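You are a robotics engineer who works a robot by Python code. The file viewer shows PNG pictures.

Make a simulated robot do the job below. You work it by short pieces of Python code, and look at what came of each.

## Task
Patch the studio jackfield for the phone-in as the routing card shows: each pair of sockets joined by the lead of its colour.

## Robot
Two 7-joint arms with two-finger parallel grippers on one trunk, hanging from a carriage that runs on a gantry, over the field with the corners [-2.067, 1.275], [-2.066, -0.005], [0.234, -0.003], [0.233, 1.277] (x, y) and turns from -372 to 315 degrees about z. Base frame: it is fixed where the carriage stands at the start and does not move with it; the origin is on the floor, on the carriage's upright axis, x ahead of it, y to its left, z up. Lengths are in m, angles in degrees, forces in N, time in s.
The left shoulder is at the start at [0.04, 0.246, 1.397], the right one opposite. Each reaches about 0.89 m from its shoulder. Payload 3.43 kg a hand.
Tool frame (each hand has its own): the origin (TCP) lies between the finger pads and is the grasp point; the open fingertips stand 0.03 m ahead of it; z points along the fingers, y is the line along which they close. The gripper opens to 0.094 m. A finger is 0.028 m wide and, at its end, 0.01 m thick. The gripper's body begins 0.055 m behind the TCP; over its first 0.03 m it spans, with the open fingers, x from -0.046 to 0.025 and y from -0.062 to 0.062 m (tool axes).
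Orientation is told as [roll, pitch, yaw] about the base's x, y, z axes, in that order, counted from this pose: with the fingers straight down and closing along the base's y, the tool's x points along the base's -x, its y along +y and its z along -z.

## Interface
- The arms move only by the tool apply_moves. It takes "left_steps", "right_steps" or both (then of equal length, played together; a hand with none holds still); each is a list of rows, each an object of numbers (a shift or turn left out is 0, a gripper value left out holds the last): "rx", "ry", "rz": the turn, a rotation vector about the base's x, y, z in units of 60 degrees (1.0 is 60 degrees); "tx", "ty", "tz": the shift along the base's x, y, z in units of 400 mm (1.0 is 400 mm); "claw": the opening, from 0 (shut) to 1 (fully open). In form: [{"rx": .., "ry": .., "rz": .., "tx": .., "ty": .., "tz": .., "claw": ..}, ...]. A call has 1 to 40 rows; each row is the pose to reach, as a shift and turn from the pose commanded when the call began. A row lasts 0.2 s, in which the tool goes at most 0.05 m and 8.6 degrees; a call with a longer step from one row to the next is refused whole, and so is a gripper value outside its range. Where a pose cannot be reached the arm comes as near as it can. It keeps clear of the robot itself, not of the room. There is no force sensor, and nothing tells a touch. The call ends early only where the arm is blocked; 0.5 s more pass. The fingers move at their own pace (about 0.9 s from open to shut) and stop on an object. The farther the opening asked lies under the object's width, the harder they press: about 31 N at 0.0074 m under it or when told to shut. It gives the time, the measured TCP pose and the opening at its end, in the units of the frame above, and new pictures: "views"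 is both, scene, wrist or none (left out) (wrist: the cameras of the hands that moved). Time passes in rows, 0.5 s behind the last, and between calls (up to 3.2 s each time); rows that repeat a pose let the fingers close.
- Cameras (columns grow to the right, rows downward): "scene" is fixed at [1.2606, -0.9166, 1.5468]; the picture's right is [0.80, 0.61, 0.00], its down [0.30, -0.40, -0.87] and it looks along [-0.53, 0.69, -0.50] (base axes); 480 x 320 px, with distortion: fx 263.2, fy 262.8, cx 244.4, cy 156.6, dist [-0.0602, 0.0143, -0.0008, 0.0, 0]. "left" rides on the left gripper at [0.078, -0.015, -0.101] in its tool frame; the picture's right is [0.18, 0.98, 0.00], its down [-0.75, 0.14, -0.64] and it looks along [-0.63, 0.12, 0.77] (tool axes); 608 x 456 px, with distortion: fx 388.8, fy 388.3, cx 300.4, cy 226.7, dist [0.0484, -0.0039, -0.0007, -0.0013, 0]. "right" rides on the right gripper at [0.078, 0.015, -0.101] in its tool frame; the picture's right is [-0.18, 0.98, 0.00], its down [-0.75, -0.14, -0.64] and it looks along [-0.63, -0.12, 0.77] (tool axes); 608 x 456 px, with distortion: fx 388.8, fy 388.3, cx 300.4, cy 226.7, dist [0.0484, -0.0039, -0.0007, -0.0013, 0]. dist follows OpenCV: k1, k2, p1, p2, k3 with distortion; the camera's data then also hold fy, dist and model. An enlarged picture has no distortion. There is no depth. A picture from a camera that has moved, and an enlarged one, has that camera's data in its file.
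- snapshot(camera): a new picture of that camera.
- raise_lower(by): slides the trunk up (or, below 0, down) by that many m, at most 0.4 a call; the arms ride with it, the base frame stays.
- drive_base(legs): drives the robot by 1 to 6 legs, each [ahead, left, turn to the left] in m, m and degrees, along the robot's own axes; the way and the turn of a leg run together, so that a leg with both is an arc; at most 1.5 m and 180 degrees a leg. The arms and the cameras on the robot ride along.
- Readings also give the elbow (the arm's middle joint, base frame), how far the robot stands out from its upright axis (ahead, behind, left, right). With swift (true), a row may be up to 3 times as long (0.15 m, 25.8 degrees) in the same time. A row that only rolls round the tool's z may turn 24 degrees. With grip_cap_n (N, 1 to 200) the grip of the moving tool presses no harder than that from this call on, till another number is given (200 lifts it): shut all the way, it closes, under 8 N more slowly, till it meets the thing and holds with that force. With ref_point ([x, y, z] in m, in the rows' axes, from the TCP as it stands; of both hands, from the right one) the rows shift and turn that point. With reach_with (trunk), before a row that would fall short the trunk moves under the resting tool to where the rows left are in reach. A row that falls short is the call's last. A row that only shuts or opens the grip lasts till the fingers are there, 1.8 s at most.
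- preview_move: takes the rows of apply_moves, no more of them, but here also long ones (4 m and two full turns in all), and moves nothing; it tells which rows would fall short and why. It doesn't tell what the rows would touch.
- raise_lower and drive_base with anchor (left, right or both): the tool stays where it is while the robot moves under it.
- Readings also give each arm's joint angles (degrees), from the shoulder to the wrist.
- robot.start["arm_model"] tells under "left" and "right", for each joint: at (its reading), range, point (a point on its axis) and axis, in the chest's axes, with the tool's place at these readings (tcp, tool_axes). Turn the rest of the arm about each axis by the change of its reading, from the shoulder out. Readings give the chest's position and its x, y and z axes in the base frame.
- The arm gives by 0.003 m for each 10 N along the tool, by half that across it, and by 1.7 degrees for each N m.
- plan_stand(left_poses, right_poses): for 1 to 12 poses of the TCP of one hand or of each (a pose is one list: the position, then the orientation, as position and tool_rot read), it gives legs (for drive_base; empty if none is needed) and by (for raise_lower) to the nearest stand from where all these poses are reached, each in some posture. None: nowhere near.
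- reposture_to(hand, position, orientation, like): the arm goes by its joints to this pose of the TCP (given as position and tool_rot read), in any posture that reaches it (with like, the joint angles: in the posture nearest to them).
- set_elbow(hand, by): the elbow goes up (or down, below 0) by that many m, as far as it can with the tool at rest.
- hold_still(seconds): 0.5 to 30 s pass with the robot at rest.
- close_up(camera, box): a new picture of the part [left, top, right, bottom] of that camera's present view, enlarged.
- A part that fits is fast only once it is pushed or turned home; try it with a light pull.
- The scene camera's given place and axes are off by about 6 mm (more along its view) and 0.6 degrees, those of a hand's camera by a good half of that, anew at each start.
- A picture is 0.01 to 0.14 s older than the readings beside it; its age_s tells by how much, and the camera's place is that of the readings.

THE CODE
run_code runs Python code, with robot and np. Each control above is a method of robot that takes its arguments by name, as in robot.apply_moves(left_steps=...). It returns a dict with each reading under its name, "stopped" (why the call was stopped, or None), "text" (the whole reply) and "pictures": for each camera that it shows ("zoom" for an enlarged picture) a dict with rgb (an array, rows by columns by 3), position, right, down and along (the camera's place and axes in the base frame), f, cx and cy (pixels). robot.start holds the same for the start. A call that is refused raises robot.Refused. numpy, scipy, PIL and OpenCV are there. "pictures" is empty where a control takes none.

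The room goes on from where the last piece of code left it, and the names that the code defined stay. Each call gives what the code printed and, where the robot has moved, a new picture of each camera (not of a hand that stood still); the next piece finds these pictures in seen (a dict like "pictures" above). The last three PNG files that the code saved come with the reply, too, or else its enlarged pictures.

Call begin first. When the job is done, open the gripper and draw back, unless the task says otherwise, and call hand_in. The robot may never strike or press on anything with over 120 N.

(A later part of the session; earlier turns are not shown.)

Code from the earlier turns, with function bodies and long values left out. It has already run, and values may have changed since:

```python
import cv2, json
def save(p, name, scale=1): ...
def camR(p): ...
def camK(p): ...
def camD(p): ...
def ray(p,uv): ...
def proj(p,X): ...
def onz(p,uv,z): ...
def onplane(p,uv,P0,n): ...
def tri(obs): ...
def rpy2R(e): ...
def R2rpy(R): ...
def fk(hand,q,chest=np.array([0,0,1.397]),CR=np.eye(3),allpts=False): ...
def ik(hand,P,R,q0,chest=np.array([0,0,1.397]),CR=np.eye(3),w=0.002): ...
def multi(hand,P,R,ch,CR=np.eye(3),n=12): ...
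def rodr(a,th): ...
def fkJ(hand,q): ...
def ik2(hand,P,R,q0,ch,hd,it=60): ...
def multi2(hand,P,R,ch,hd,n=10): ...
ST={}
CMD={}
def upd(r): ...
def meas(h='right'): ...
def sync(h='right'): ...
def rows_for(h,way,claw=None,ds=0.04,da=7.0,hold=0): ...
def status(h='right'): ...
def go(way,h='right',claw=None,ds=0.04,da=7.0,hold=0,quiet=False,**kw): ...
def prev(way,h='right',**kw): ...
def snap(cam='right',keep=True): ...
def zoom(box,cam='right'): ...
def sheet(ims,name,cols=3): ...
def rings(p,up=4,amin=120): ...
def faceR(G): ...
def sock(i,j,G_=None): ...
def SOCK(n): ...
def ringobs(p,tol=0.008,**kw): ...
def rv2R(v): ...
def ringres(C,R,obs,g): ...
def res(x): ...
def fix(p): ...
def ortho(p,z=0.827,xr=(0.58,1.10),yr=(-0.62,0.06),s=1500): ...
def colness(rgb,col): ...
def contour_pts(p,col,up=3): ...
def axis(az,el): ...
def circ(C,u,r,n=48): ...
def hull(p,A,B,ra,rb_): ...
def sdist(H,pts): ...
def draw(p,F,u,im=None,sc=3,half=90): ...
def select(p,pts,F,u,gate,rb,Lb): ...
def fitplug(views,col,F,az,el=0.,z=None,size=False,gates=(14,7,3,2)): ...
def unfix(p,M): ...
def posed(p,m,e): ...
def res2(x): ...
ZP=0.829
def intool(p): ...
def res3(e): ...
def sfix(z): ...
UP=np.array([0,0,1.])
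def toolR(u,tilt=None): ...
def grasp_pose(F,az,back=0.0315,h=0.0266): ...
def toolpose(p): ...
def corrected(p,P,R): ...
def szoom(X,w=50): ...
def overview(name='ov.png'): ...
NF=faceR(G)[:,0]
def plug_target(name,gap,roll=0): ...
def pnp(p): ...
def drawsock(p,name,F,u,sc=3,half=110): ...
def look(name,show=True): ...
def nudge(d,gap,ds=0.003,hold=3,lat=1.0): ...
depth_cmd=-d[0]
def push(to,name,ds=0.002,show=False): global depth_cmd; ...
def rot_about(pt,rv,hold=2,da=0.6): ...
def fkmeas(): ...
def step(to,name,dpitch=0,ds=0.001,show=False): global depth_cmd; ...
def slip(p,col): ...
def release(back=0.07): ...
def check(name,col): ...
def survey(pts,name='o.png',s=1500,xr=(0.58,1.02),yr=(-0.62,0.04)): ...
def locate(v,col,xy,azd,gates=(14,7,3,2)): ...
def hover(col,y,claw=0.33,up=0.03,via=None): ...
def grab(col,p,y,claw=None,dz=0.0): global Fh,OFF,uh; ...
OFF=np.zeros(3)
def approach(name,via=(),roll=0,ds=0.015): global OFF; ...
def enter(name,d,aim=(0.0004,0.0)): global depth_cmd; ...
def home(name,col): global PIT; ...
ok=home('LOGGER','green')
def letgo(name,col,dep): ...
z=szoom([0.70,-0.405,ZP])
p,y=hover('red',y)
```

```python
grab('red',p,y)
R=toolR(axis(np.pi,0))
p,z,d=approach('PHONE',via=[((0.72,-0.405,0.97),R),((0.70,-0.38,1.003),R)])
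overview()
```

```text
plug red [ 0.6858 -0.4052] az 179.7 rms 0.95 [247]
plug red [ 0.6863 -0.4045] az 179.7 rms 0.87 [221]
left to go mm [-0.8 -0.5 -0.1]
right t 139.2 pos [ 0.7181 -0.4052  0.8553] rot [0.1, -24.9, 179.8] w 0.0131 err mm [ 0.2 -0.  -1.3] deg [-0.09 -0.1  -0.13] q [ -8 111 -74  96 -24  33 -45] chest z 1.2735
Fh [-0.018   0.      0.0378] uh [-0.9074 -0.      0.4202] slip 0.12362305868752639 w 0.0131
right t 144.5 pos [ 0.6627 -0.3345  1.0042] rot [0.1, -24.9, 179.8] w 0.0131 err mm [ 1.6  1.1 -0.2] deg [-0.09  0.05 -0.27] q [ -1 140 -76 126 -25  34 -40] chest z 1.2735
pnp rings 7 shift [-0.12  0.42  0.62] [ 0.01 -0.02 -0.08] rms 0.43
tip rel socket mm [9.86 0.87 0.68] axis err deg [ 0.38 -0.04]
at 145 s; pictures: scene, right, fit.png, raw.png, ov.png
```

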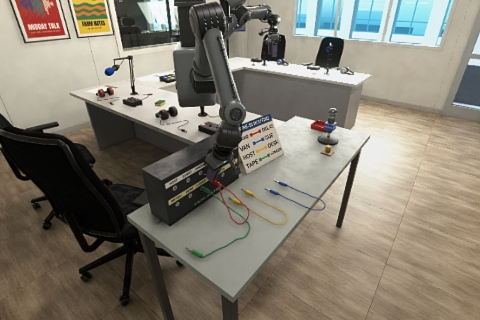

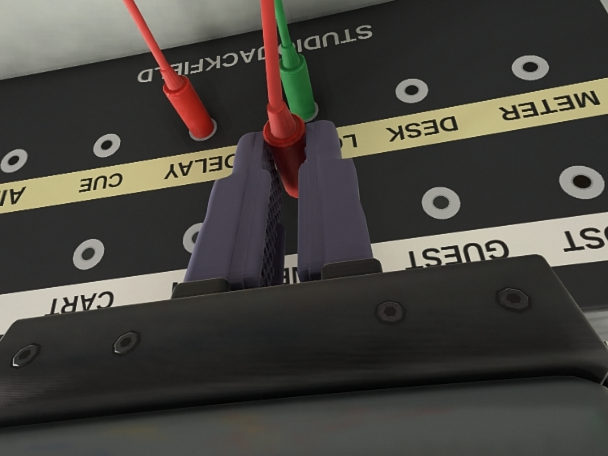

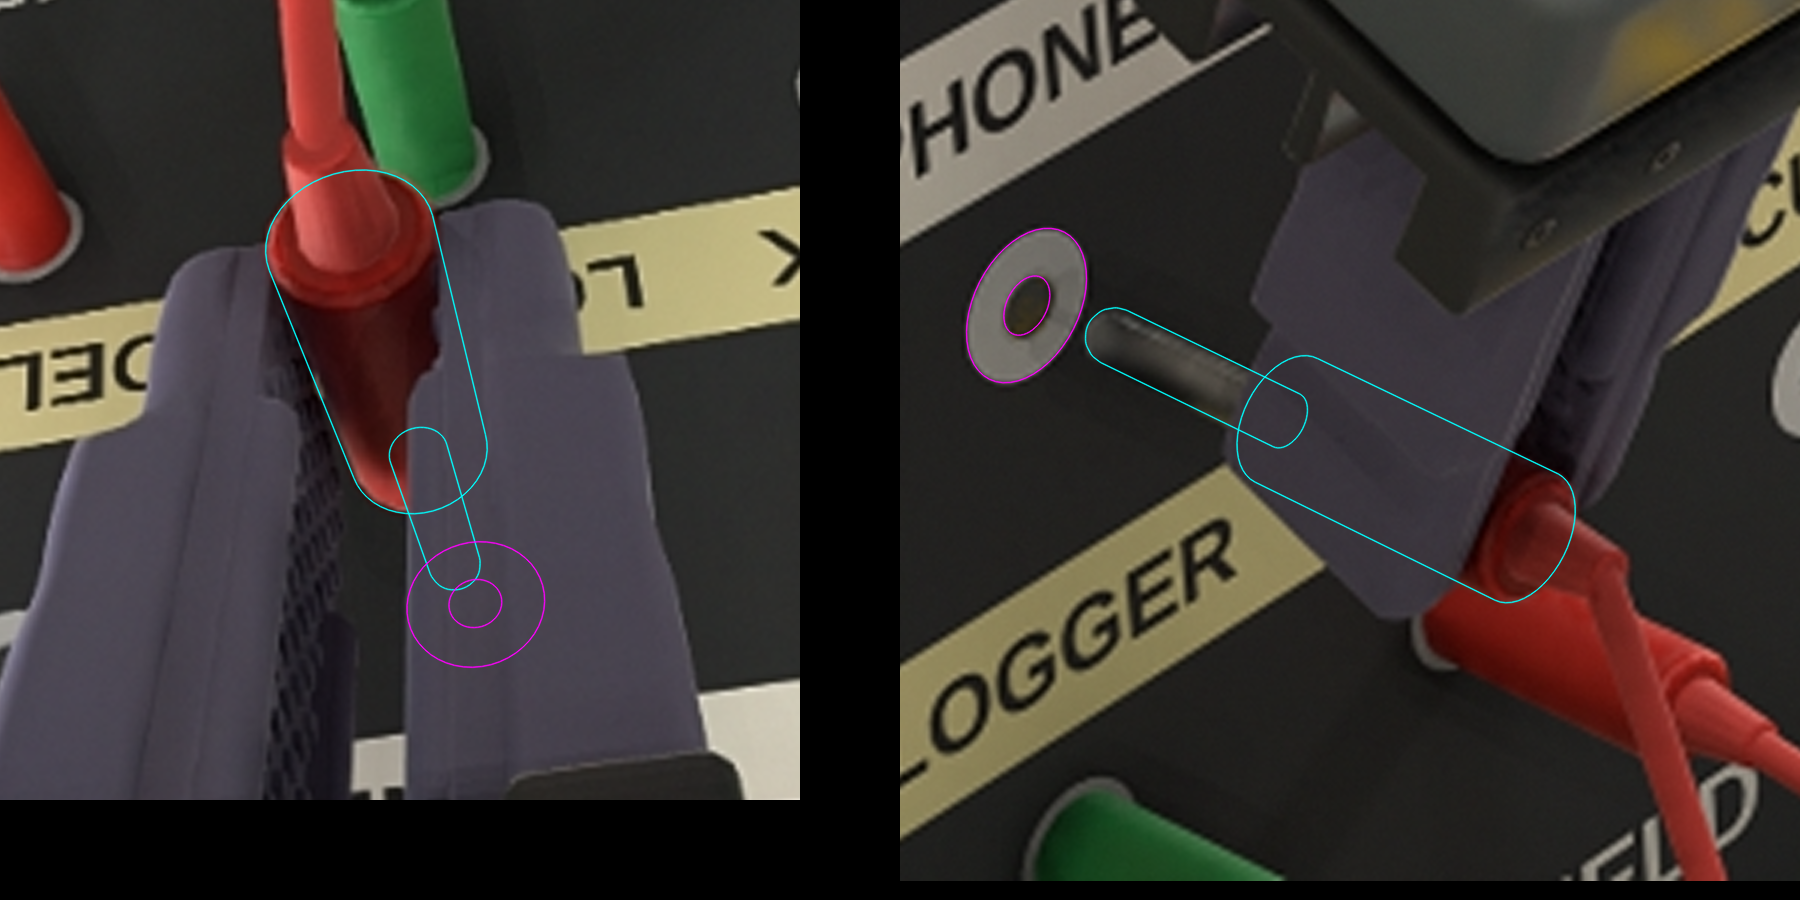

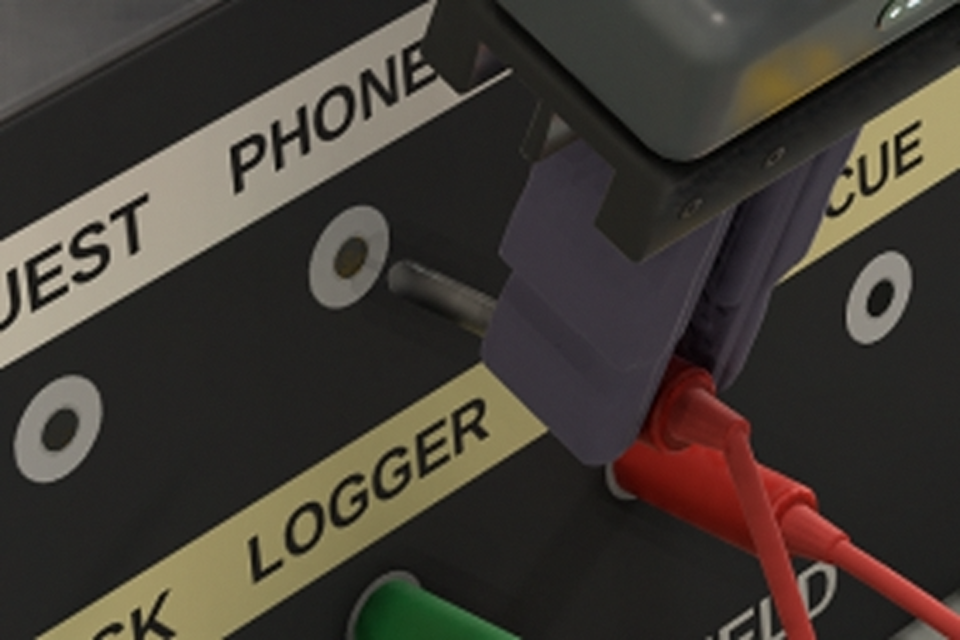

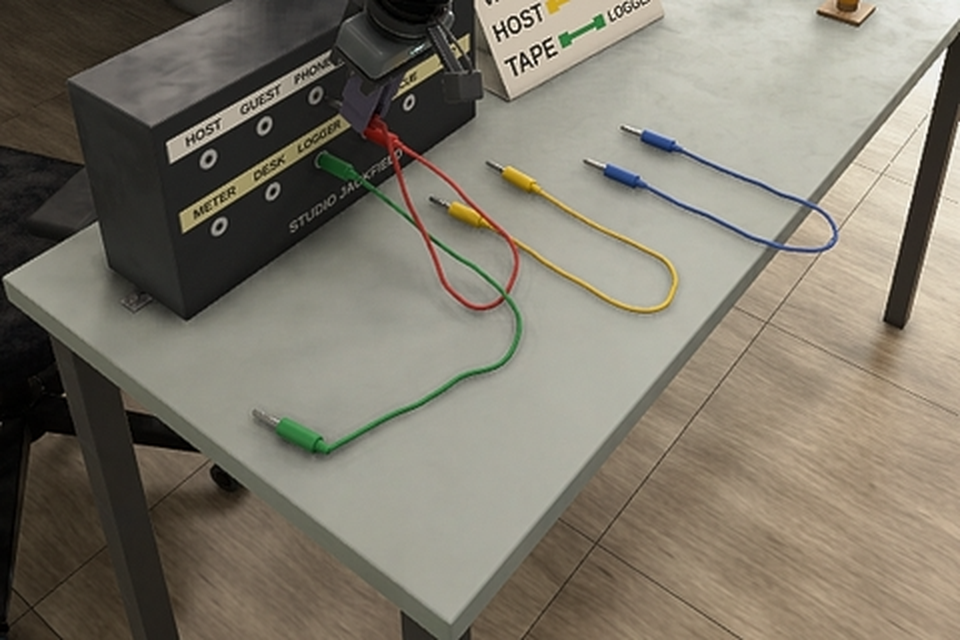

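```python
Pc,Rc=CMD['right'];r=prev([(Pc-NF*0.052,Rc)],ds=0.01)
if 'every row' in r['text']:
    p,z,d=enter('PHONE',d,(0.0004,0.0));print('slip',slip(p,'red'))
```

```text
6 every row is in reach
right t 145.8 pos [ 0.6522 -0.3358  1.0035] rot [0.1, -24.9, 179.8] w 0.0131 err mm [-0.1  0.3 -0.2] deg [-0.09  0.05 -0.27] q [ -1 140 -77 127 -24  33 -40] chest z 1.2735
pnp rings 5 shift [0.35 0.19 0.53] [-0.   -0.03  0.02] rms 0.41
tip rel socket mm [ 0.82 -0.14  0.18] axis err deg [ 0.36 -0.04]
right t 147.5 pos [ 0.6451 -0.3354  1.003 ] rot [-0.2, -25.0, -179.9] w 0.0131 err mm [ 1.6  0.4 -0.6] deg [ 0.18  0.15 -0.1 ] q [  0 140 -78 129 -24  32 -40] chest z 1.2735
pnp rings 6 shift [ 0.68 -0.54  0.26] [-0.11 -0.11 -0.02] rms 0.41
tip rel socket mm [-7.81  0.2  -0.17] axis err deg [ 0.1  -0.05]
slip 0.05224516855798333
at 148 s; pictures: scene, right, fit.png, raw.png
```

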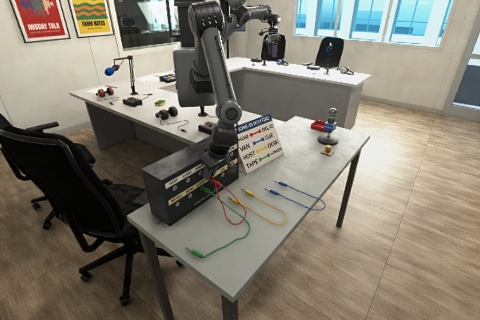

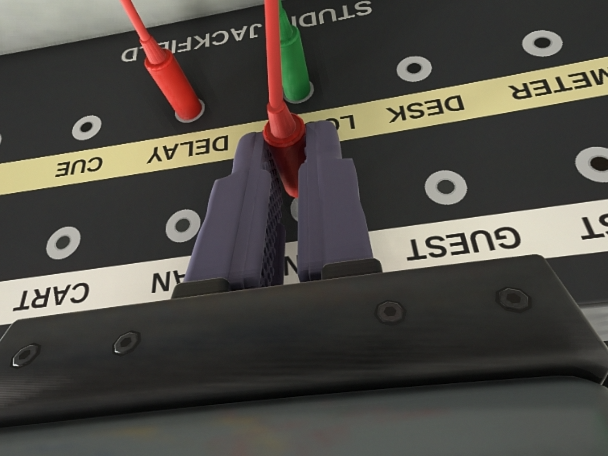

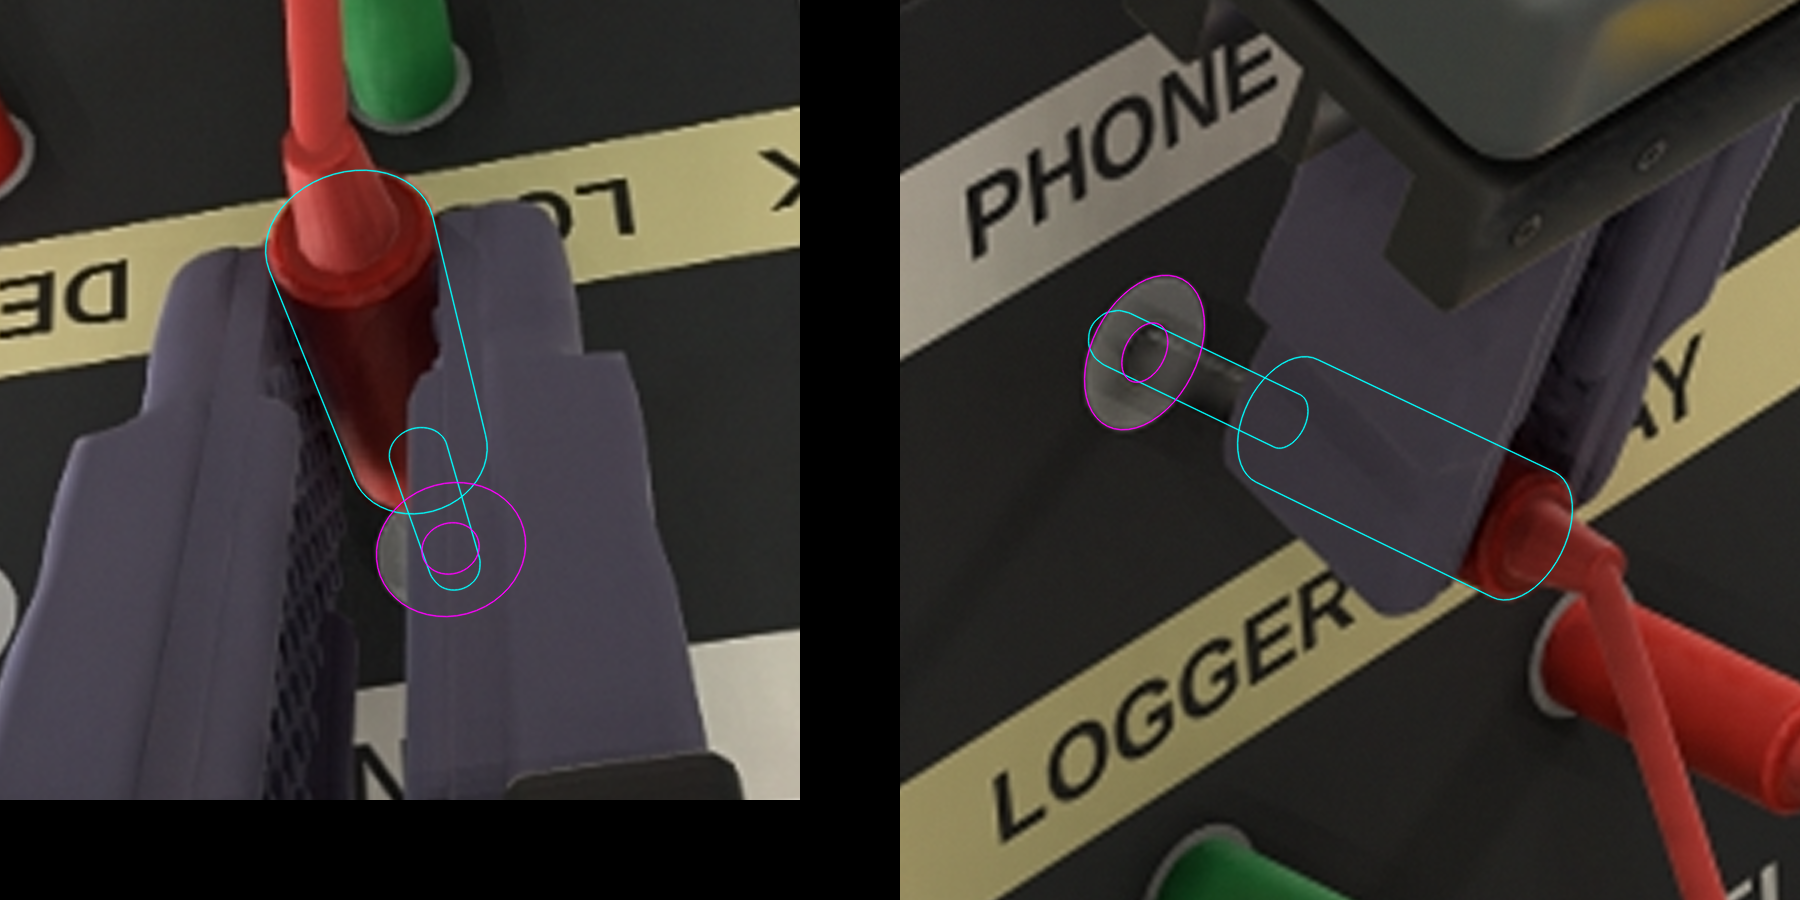

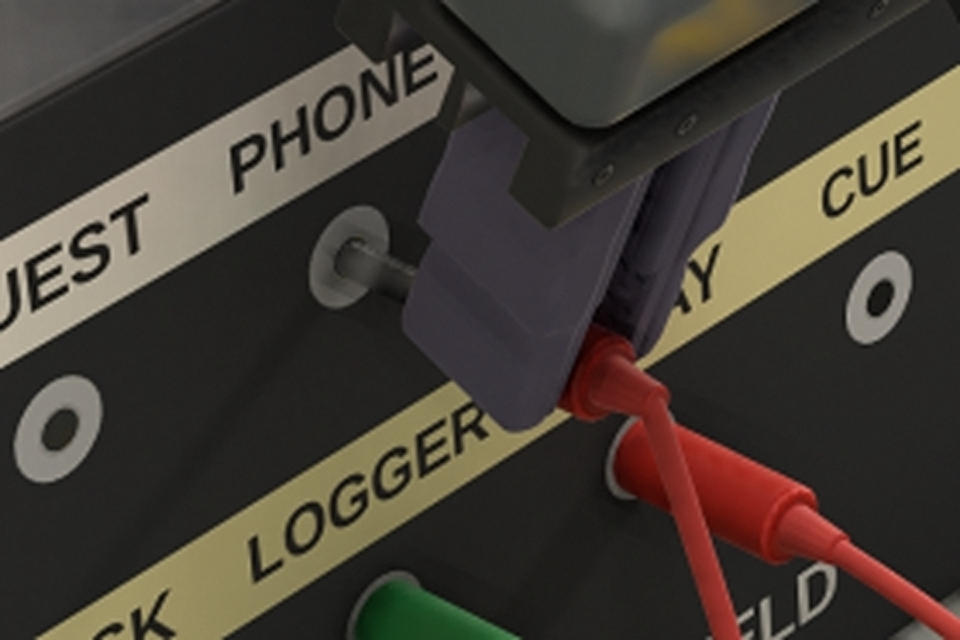

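```python
def home(name,col):
    global PIT
    PIT=0.;log=[]
    for to,dp in ((0.017,0.1),(0.026,0.9),(0.033,0.2),(0.037,0.0),(0.0395,0.3)):
        p,z,d=step(to,name,dp,ds=0.002,show=to>0.039);PIT+=dp;s_=slip(p,col);print('   slip',round(s_,2));log.append((to,-d[0]))
        lag=to+d[0]
        if (to<0.018 and lag>0.004) or lag>0.012 or abs(s_)>2.5: print('UNEXPECTED');return None
    if log[-1][1]>0.028 and log[-1][1]-log[-2][1]<0.0012 and lag>0.0085: return log[-1][1]
dep=home('PHONE','red');print(dep)
if dep: letgo('PHONE','red',dep)
```

```text
right t 149.0 pos [ 0.6361 -0.3336  1.0041] rot [-0.2, -24.7, -179.9] w 0.013 err mm [1.6 2.2 0.6] deg [ 0.18 -0.25 -0.1 ] q [  0 141 -79 130 -23  31 -41] chest z 1.2735
pnp rings 6 shift [-0.43 -0.31 -0.4 ] [ 0.04 -0.08 -0.  ] rms 0.41
tip rel socket mm [-15.34   0.38  -0.1 ] axis err deg [ 0.16 -0.34]
   commanded depth 17.0 lag mm 1.66
   slip -0.16
right t 150.5 pos [ 0.6325 -0.3349  1.004 ] rot [-0.1, -24.9, -179.9] w 0.013 err mm [6.6 1.  1.4] deg [ 0.09 -0.95 -0.05] q [ -1 142 -79 131 -22  31 -41] chest z 1.2717
pnp rings 6 shift [-0.34 -0.7   0.14] [-0.1  -0.05 -0.05] rms 0.39
tip rel socket mm [-19.56   0.41  -0.03] axis err deg [0.11 0.04]
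   commanded depth 26.0 lag mm 6.44
   slip -0.21
right t 151.8 pos [ 0.6264 -0.3349  1.0027] rot [-0.2, -25.0, 179.9] w 0.013 err mm [7.4 1.  0.3] deg [ 0.18 -1.05 -0.3 ] q [  0 142 -80 132 -22  30 -41] chest z 1.2717
pnp rings 5 shift [0.75 0.47 0.02] [-0.06 -0.08 -0.04] rms 0.41
tip rel socket mm [-26.24   0.38  -0.08] axis err deg [0.29 0.06]
   commanded depth 33.0 lag mm 6.76
   slip -0.0
right t 152.7 pos [ 0.6214 -0.3349  1.0033] rot [-0.2, -25.0, 179.9] w 0.013 err mm [6.4 1.  0.9] deg [ 0.18 -1.05 -0.3 ] q [  0 142 -81 132 -22  30 -41] chest z 1.2717
pnp rings 5 shift [0.02 0.13 0.63] [ 0.06 -0.14 -0.04] rms 0.38
tip rel socket mm [-30.44   0.39  -0.05] axis err deg [0.25 0.02]
   commanded depth 37.0 lag mm 6.56
   slip -0.37
right t 153.6 pos [ 0.6213 -0.3348  1.0034] rot [-0.1, -24.7, 179.9] w 0.013 err mm [8.6 1.1 1.2] deg [ 0.09 -1.65 -0.25] q [  0 142 -81 132 -22  30 -41] chest z 1.2732
pnp rings 5 shift [-0.05 -1.74  0.33] [ 0.07 -0.04 -0.03] rms 0.39
tip rel socket mm [-30.54   0.37  -0.14] axis err deg [ 0.26 -0.09]
   commanded depth 39.5 lag mm 8.96
   slip -0.37
0.03053729622351729
right t 154.9 pos [ 0.6217 -0.3351  1.0029] rot [-0.3, -25.4, 179.9] w 0.013 err mm [-2.   0.8 -0.4] deg [ 0.27  0.55 -0.34] q [  0 142 -80 132 -22  31 -41] chest z 1.2727
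pnp rings 5 shift [0.37 0.3  0.78] [ 0.01 -0.13 -0.08] rms 0.43
tip rel socket mm [-30.46   0.4   -0.01] axis err deg [0.41 0.51]
   commanded depth 27.7 lag mm -2.72
right t 155.8 pos [ 0.6214 -0.3348  1.0035] rot [-0.3, -24.7, -179.9] w 0.013 err mm [0.8 1.1 0.2] deg [ 0.27 -0.15 -0.14] q [  0 142 -81 132 -22  30 -41] chest z 1.272
pnp rings 5 shift [ 1.69  0.54 -0.56] [ 0.07 -0.16 -0.02] rms 0.44
tip rel socket mm [-30.46   0.31  -0.19] axis err deg [ 0.16 -0.19]
   commanded depth 30.8 lag mm 0.38
right t 159.3 pos [ 0.6786 -0.3339  1.0667] rot [-0.3, -24.7, -179.9] w 0.0314 err mm [-1.4  1.9 -0.1] deg [ 0.27 -0.15 -0.14] q [  8 147 -72 125 -38  43 -45] chest z 1.2722
PHONE shoulder stands off the face by mm 0.15 347
at 159 s; pictures: scene, right, fit.png, raw.png, ov.png
```

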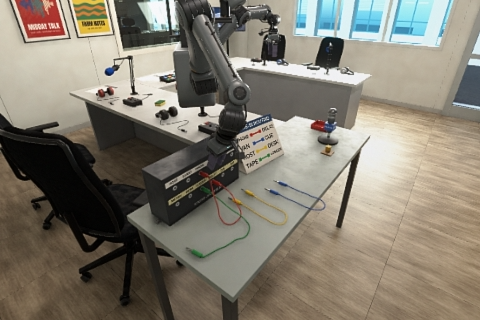

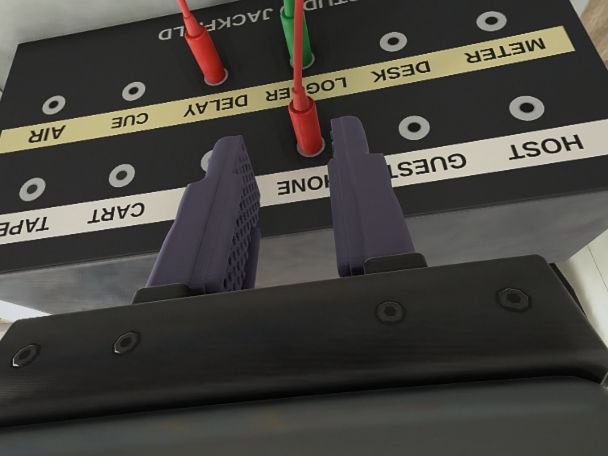

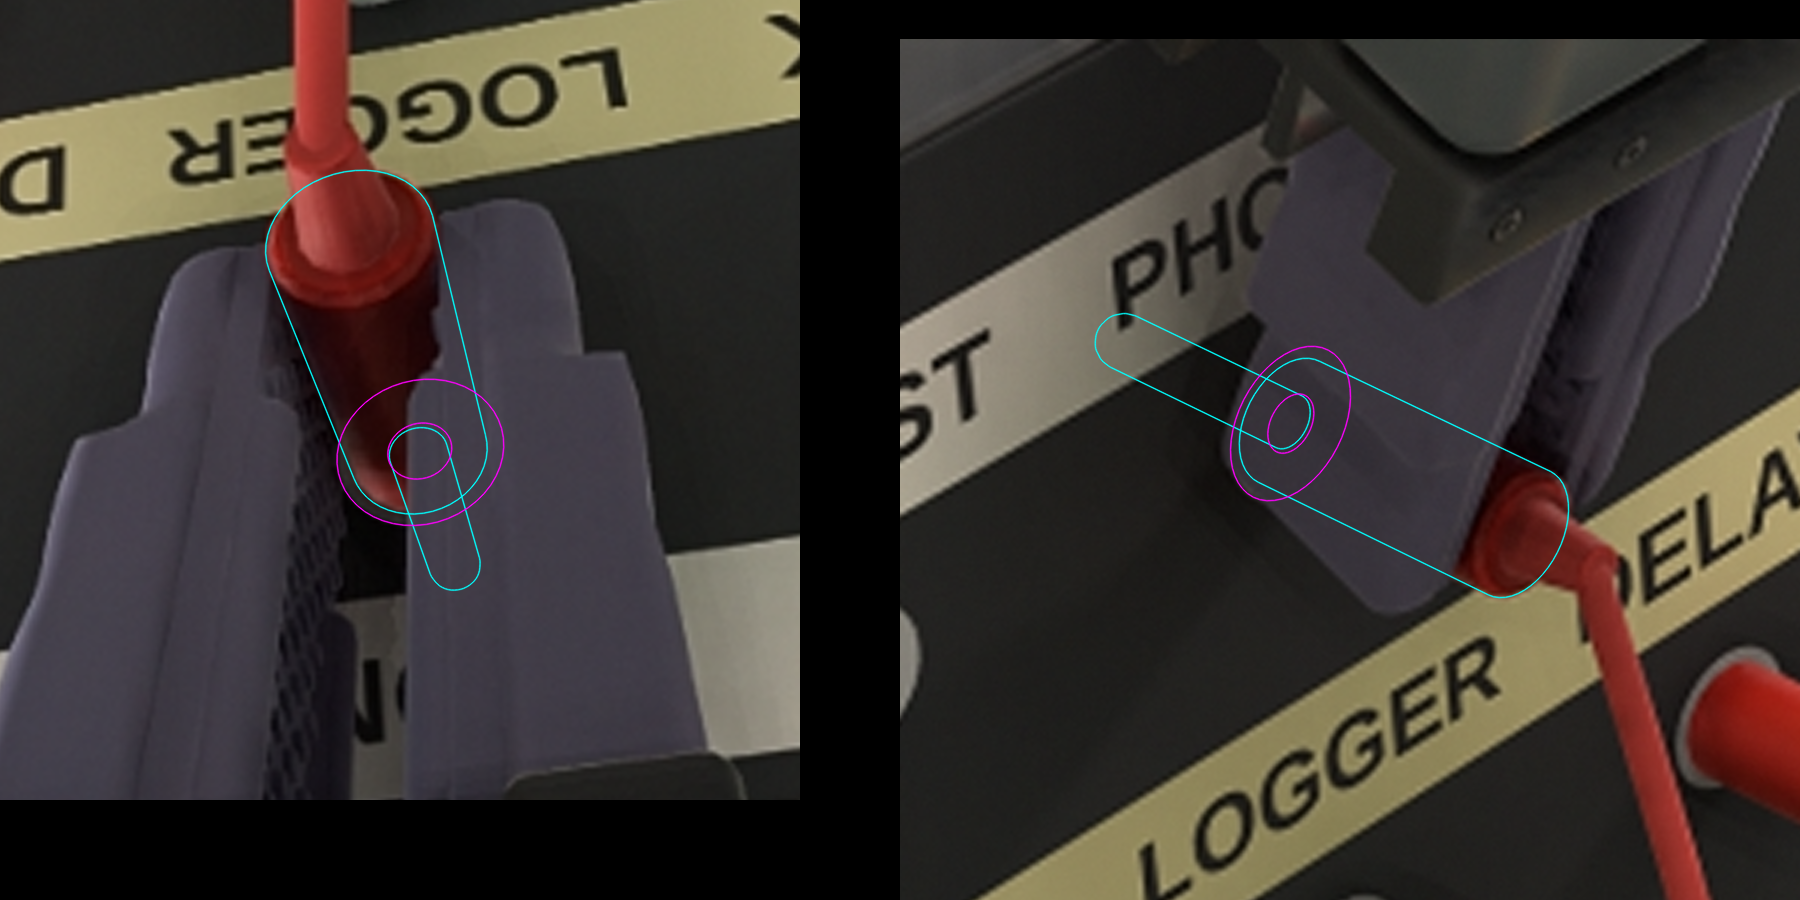

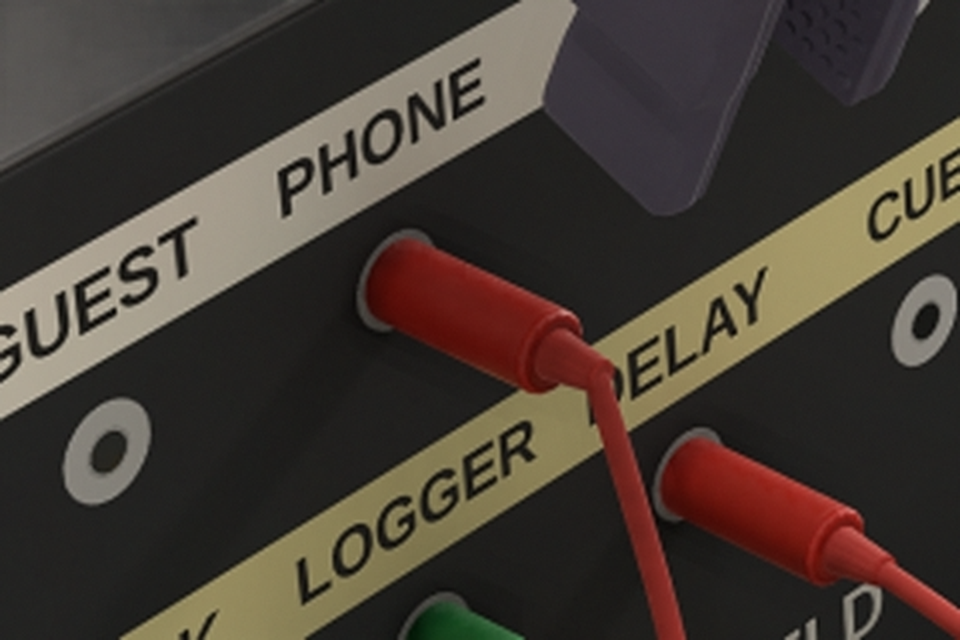

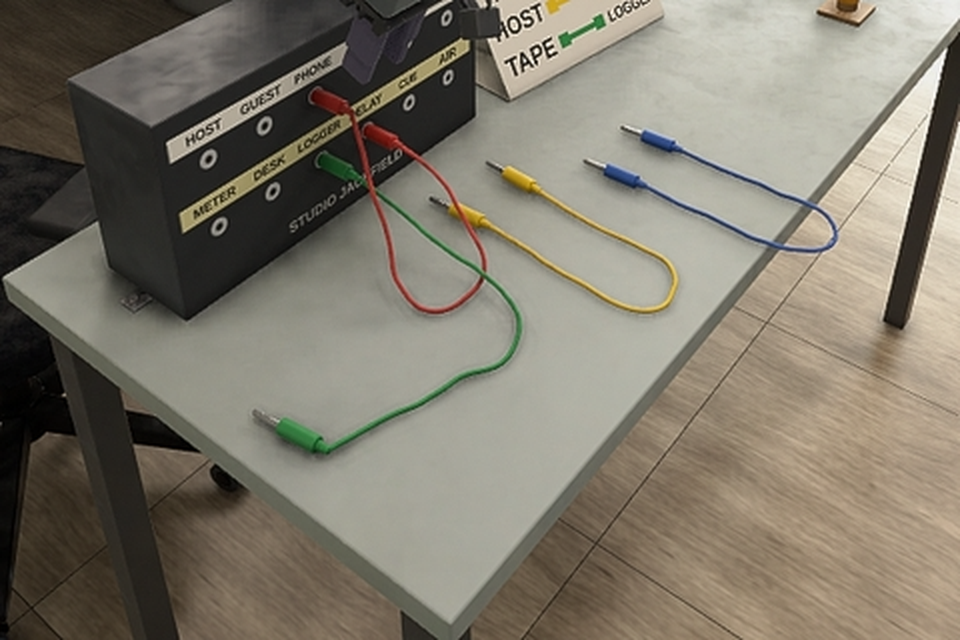

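```python
vs=survey([(0.78,-0.24),(0.78,-0.40)],s=1400);status()
sheet([cv2.resize(v['rgb'],None,fx=1.5,fy=1.5,interpolation=cv2.INTER_CUBIC) for v in vs],'raw.png',2)
```

```text
right t 162.5 pos [ 0.7814 -0.3991  1.06  ] rot [-0.4, 5.3, -180.1] w 0.0938 err mm [1.4 0.9 0. ] deg [ 0.4  -0.3  -0.06] q [ 39 144 -81 116 -44  22 -56] chest z 1.272
at 163 s; pictures: scene, right, o.png, raw.png
```

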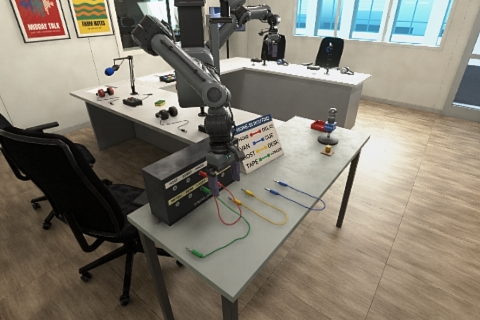

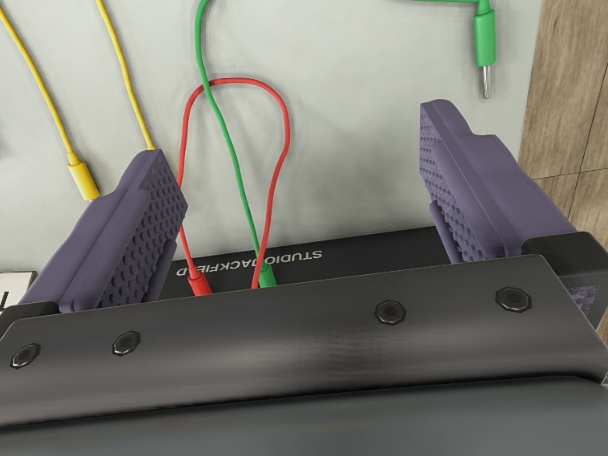

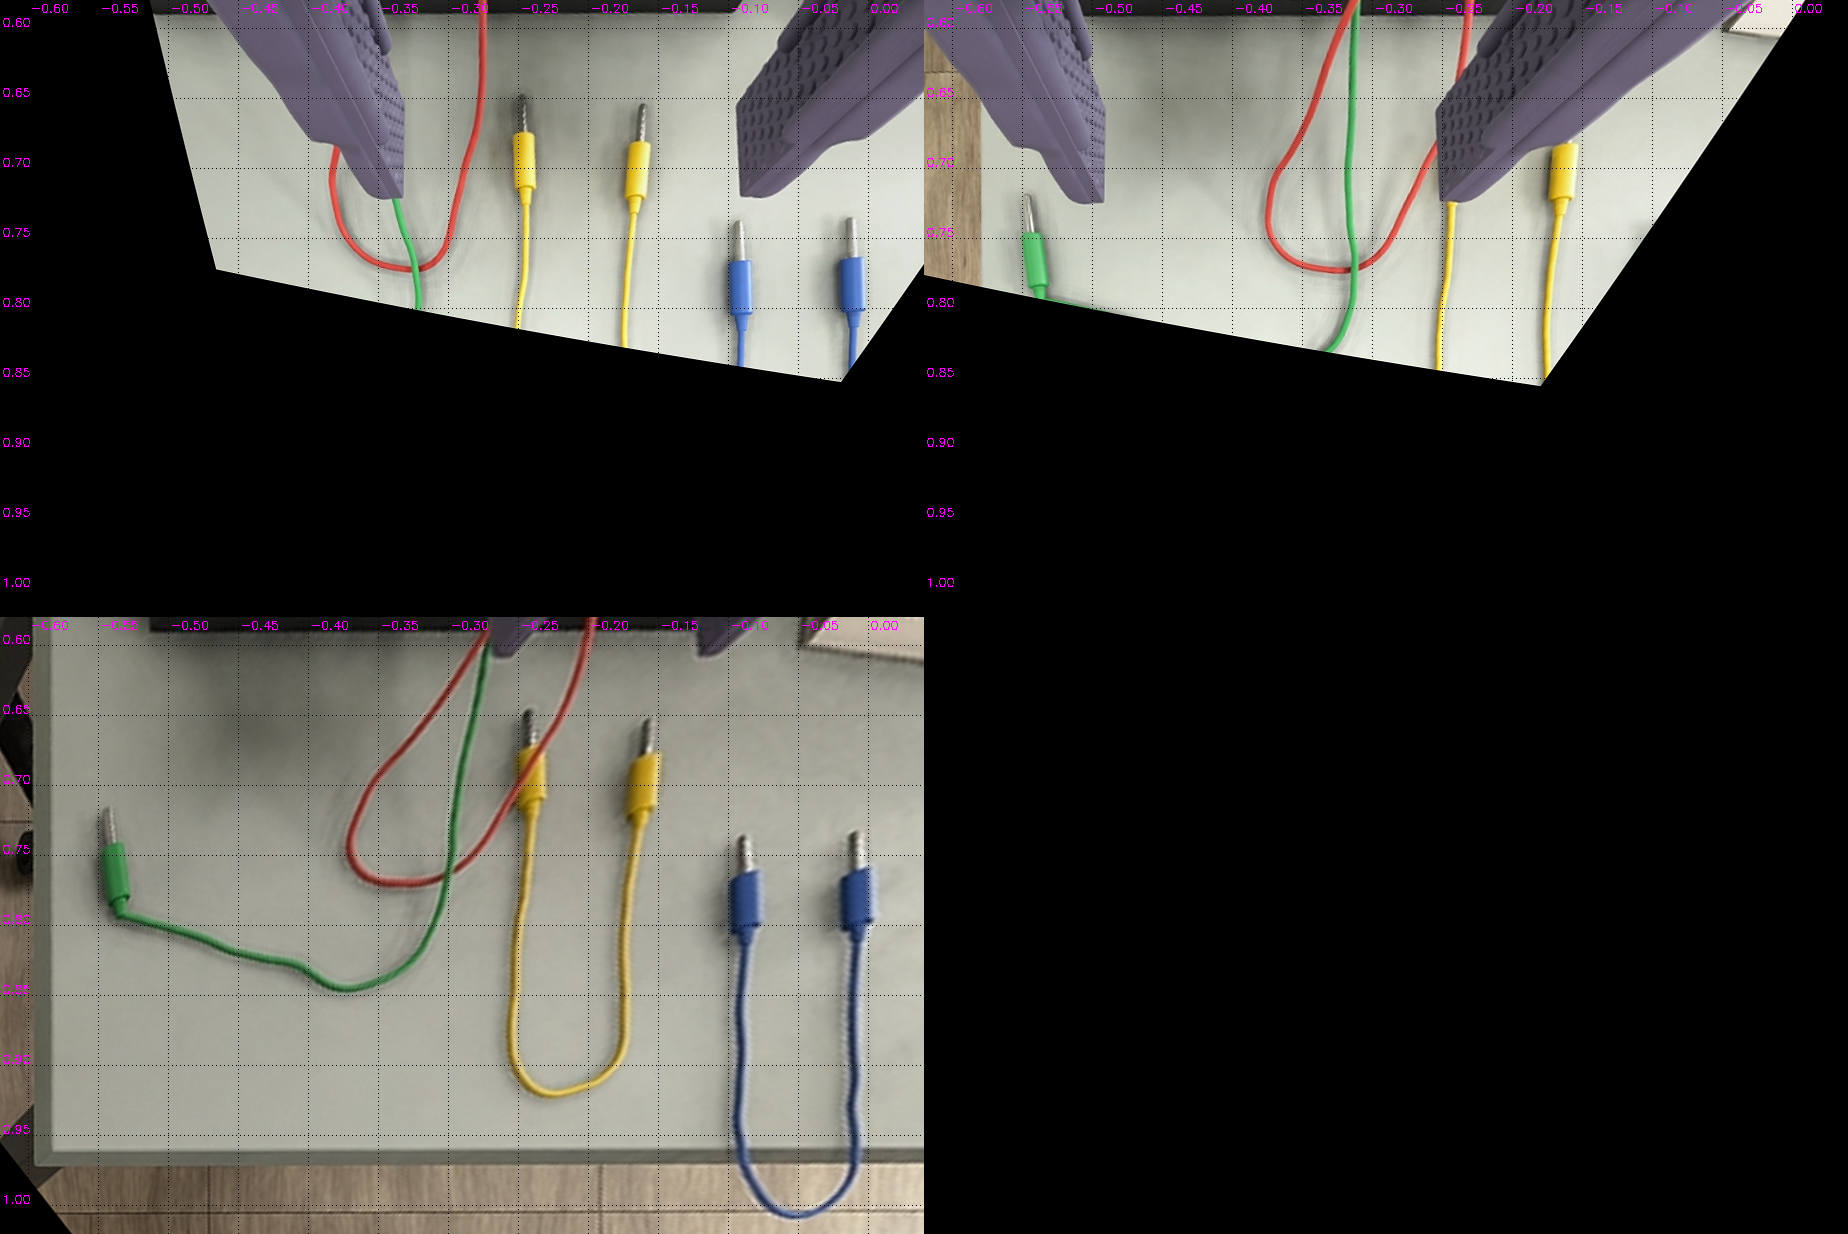

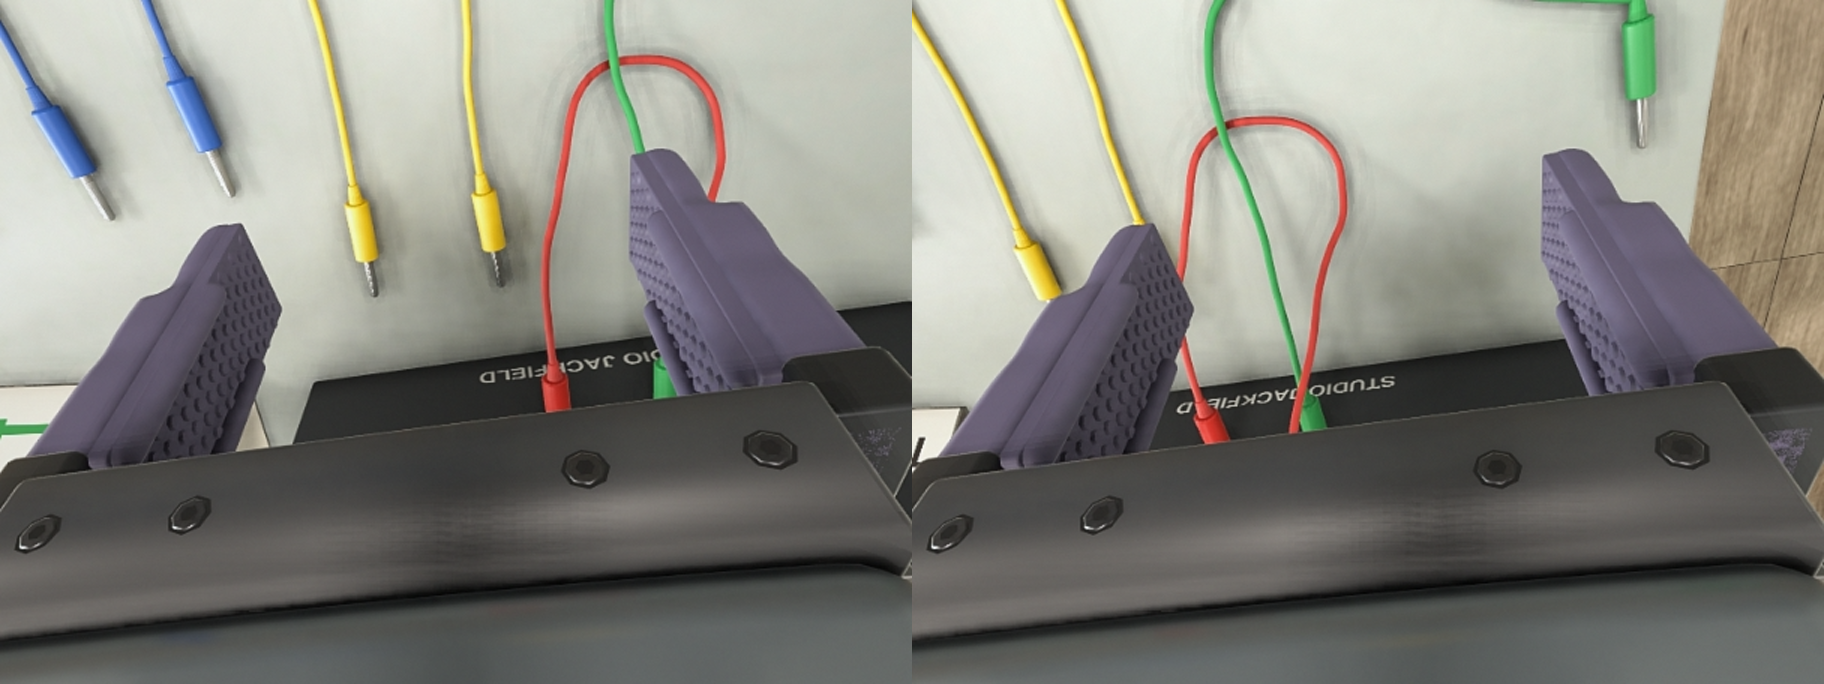

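```python
def hover2(col,y,side=(0,0,0),claw=0.30,up=0.03):
    P,R=grasp_pose(y[:3],y[3]);side=np.array(side)
    way=[(P+OFF+side+[0.04,0,0.16],R),(P+OFF+side+UP*up,R)]
    if np.any(side): way.append((P+OFF+UP*up,R))
    rows,_=rows_for('right',way);r=robot.preview_move(right_steps=rows);assert 'every row' in r['text'],r['text']
    go(way[:1],claw=claw,ds=0.035,quiet=True);go(way[1:],ds=0.015,hold=3)
    p=fix(snap());y2=locate(p,col,y[:2],np.degrees(y[3]))
    z=szoom(y2[:3]+UP*0.02,60)
    sheet([draw(p,y2[:3],axis(y2[3],0),half=140),draw(z,y2[:3],axis(y2[3],0),sc=3,half=140)],'fit.png',2)
    return p,y2
OFF=np.array([-0.001,-0.0005,0])
y=locate(vs[0],'yellow',(0.679,-0.246),181)
p,y=hover2('yellow',y,side=(0,0.025,0))
```

```text
plug yellow [ 0.6788 -0.2467] az 182.1 rms 0.36 [132]
right t 167.2 pos [ 0.7092 -0.2449  0.885 ] rot [-0.4, -24.9, -178.0] w 0.0282 err mm [-0.1  1.2 -0.6] deg [ 0.37 -0.09 -0.26] q [ 15 109 -65 114 -52  20 -36] chest z 1.2721
plug yellow [ 0.679  -0.2456] az 182.2 rms 0.78 [220]
at 167 s; pictures: scene, right, fit.png
```

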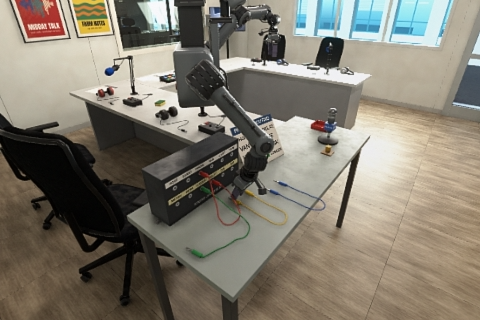

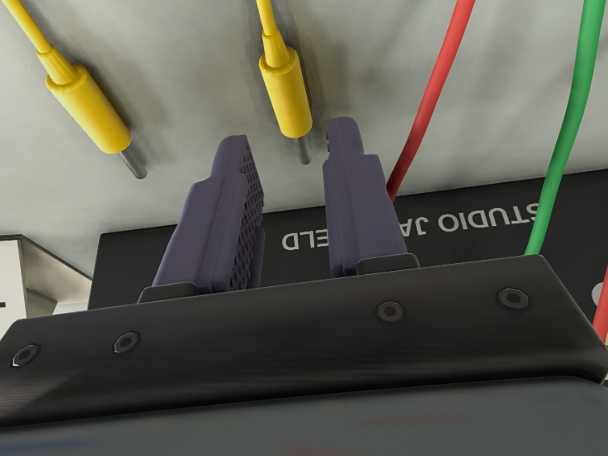

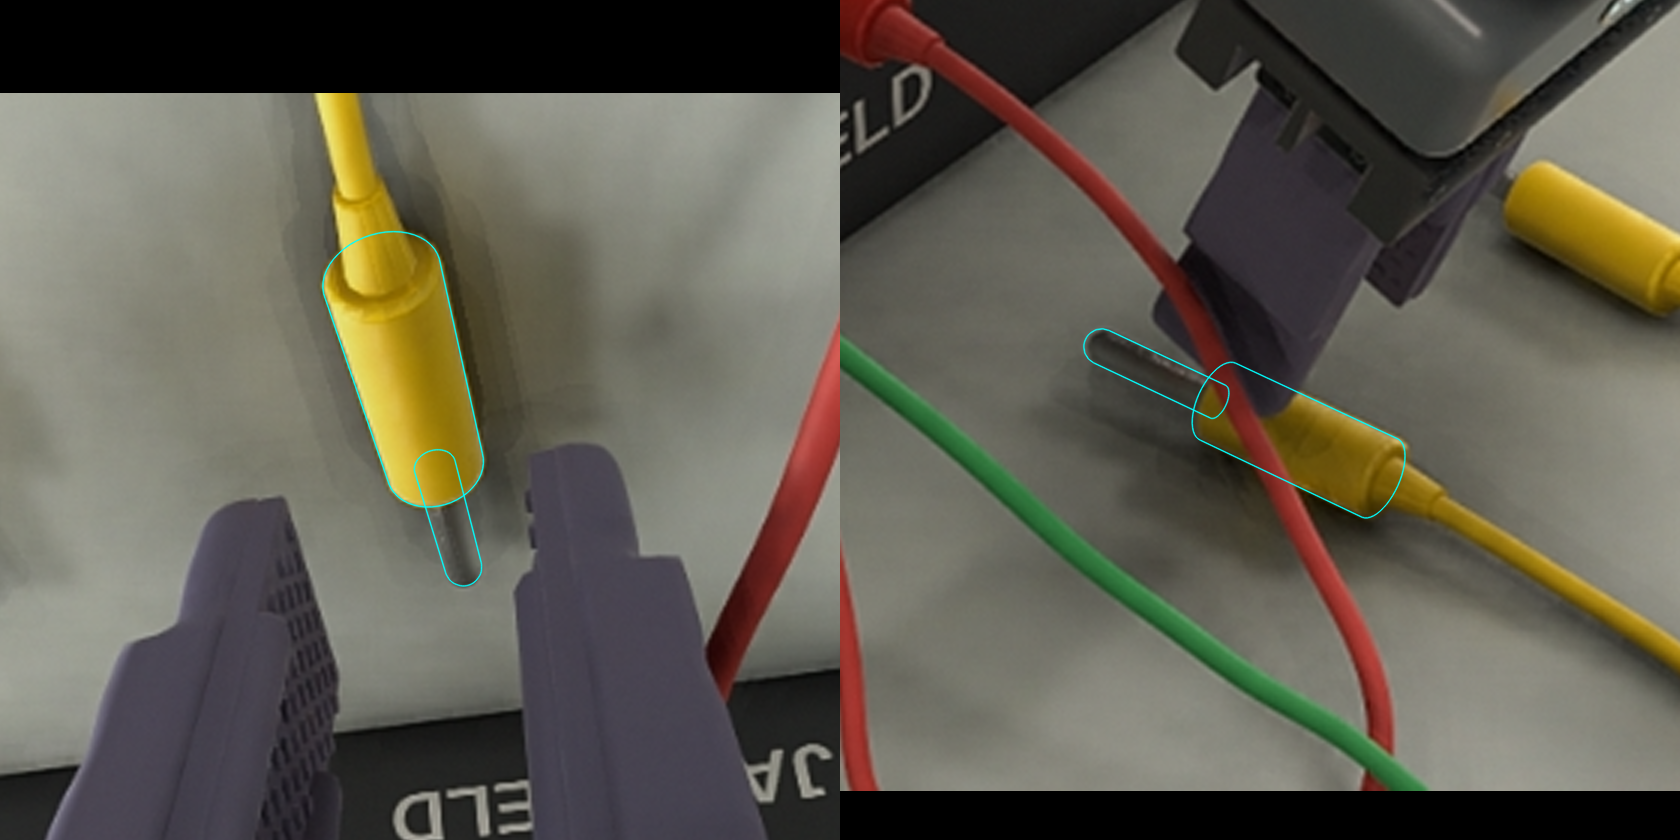

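```python
grab('yellow',p,y)
for roll in (20,-20):
    P,R=plug_target('DESK',0.01,roll);print(roll,P,R2rpy(R),R[:,2])
```

```text
plug yellow [ 0.6802 -0.2462] az 182.2 rms 0.7 [198]
plug yellow [ 0.6794 -0.2468] az 182.9 rms 0.83 [189]
left to go mm [0.8 0.6 1.5]
right t 171.4 pos [ 0.7111 -0.2456  0.8542] rot [-0.3, -24.9, -177.6] w 0.0135 err mm [-0.7  0.1 -1.2] deg [ 0.28 -0.09  0.05] q [ 13 104 -65 110 -52  18 -37] chest z 1.2721
Fh [-0.0173  0.      0.0357] uh [-0.9077  0.      0.4196] slip 0.23447674816331868 w 0.0135
20 [ 0.6603 -0.3901  0.9255] [ 21.8498 -23.2232 171.1269] [-0.419  -0.3113 -0.853 ]
-20 [ 0.6603 -0.4073  0.9255] [ -21.8498  -23.2232 -170.9035] [-0.4202  0.3096 -0.853 ]
at 173 s; pictures: scene, right, fit.png
```

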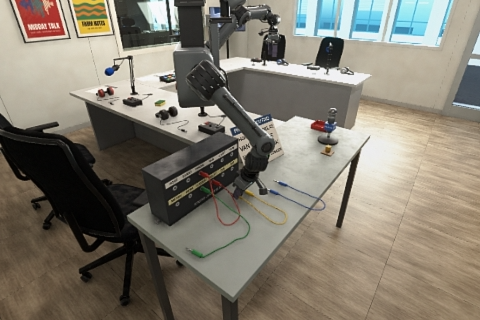

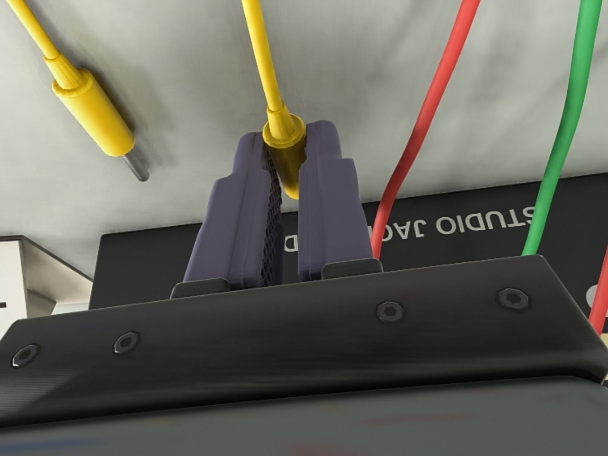

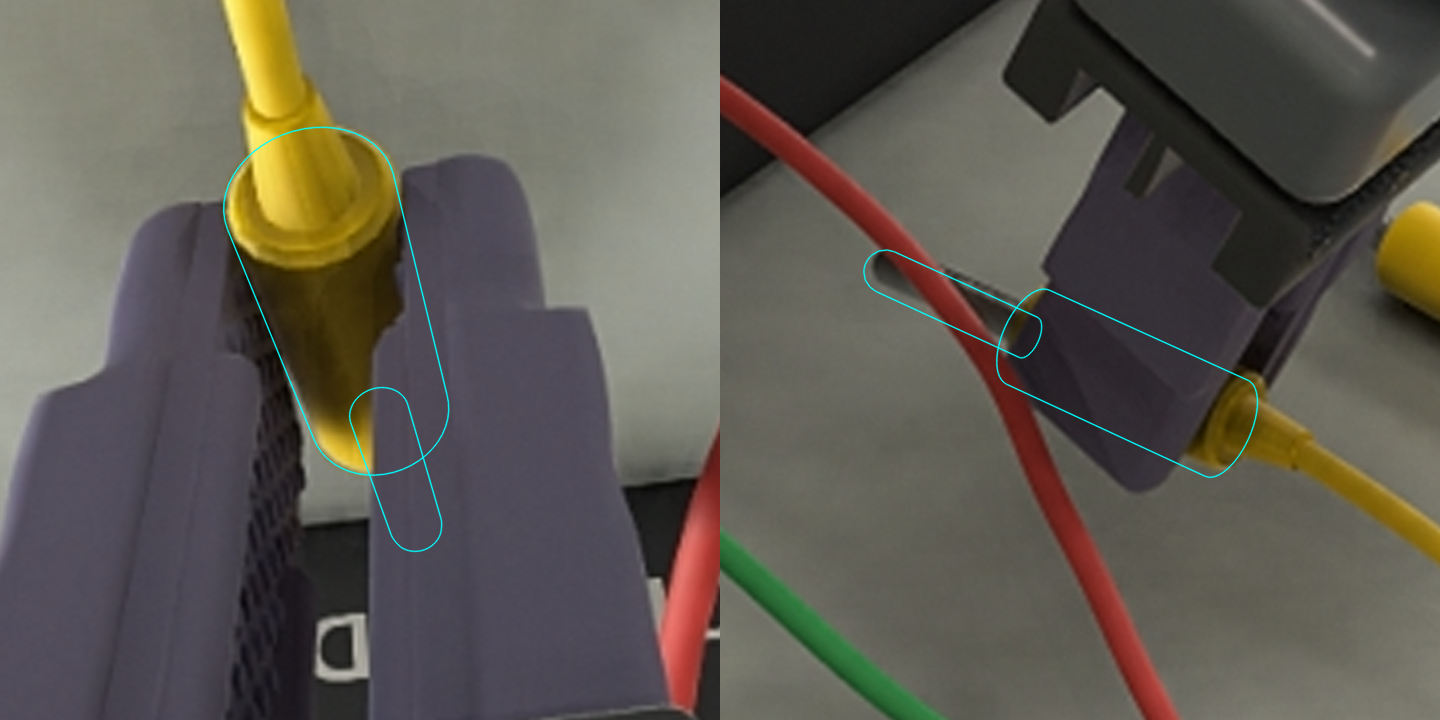

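```python
def step(to,name,dpitch=0,ds=0.001,show=False):
    global depth_cmd
    Pc,Rc=CMD['right'];Pm,_=meas();Rm=rv2R(-Rc[:,1]*np.radians(dpitch));pt=SOCK(name)-NF*0.008
    go([(Pc-NF*(to-depth_cmd)+(Rm@(Pm-pt)-(Pm-pt)),Rm@Rc)],ds=ds,hold=2,quiet=True);depth_cmd=to
    p,z,d=look(name,show);print('   commanded depth',round(to*1000,1),'lag mm',round((to+d[0])*1000,2),'q',np.round(ST['right_joint angles']).astype(int));return p,z,d
R=toolR(axis(np.pi,0));Rr=plug_target('DESK',0.01,-20)[1]
p,z,d=approach('DESK',via=[((0.735,-0.238,0.93),R),((0.775,-0.25,0.97),R),((0.775,-0.41,0.965),Rr),((0.73,-0.41,0.93),Rr)],roll=-20)
overview()
```

```text
right t 179.3 pos [ 0.6639 -0.4058  0.9259] rot [-22.2, -23.0, -170.7] w 0.0135 err mm [ 1.8  1.4 -0.9] deg [ 0.35 -0.17  0.07] q [  30  123 -104  102  -33   46  -68] chest z 1.274
pnp rings 1 shift [-0.2   0.05 -0.05] [-0.    0.01  0.01] rms 0.28
tip rel socket mm [13.26  1.92  0.61] axis err deg [-0.08 -0.06]
at 180 s; pictures: scene, right, fit.png, raw.png, ov.png
```

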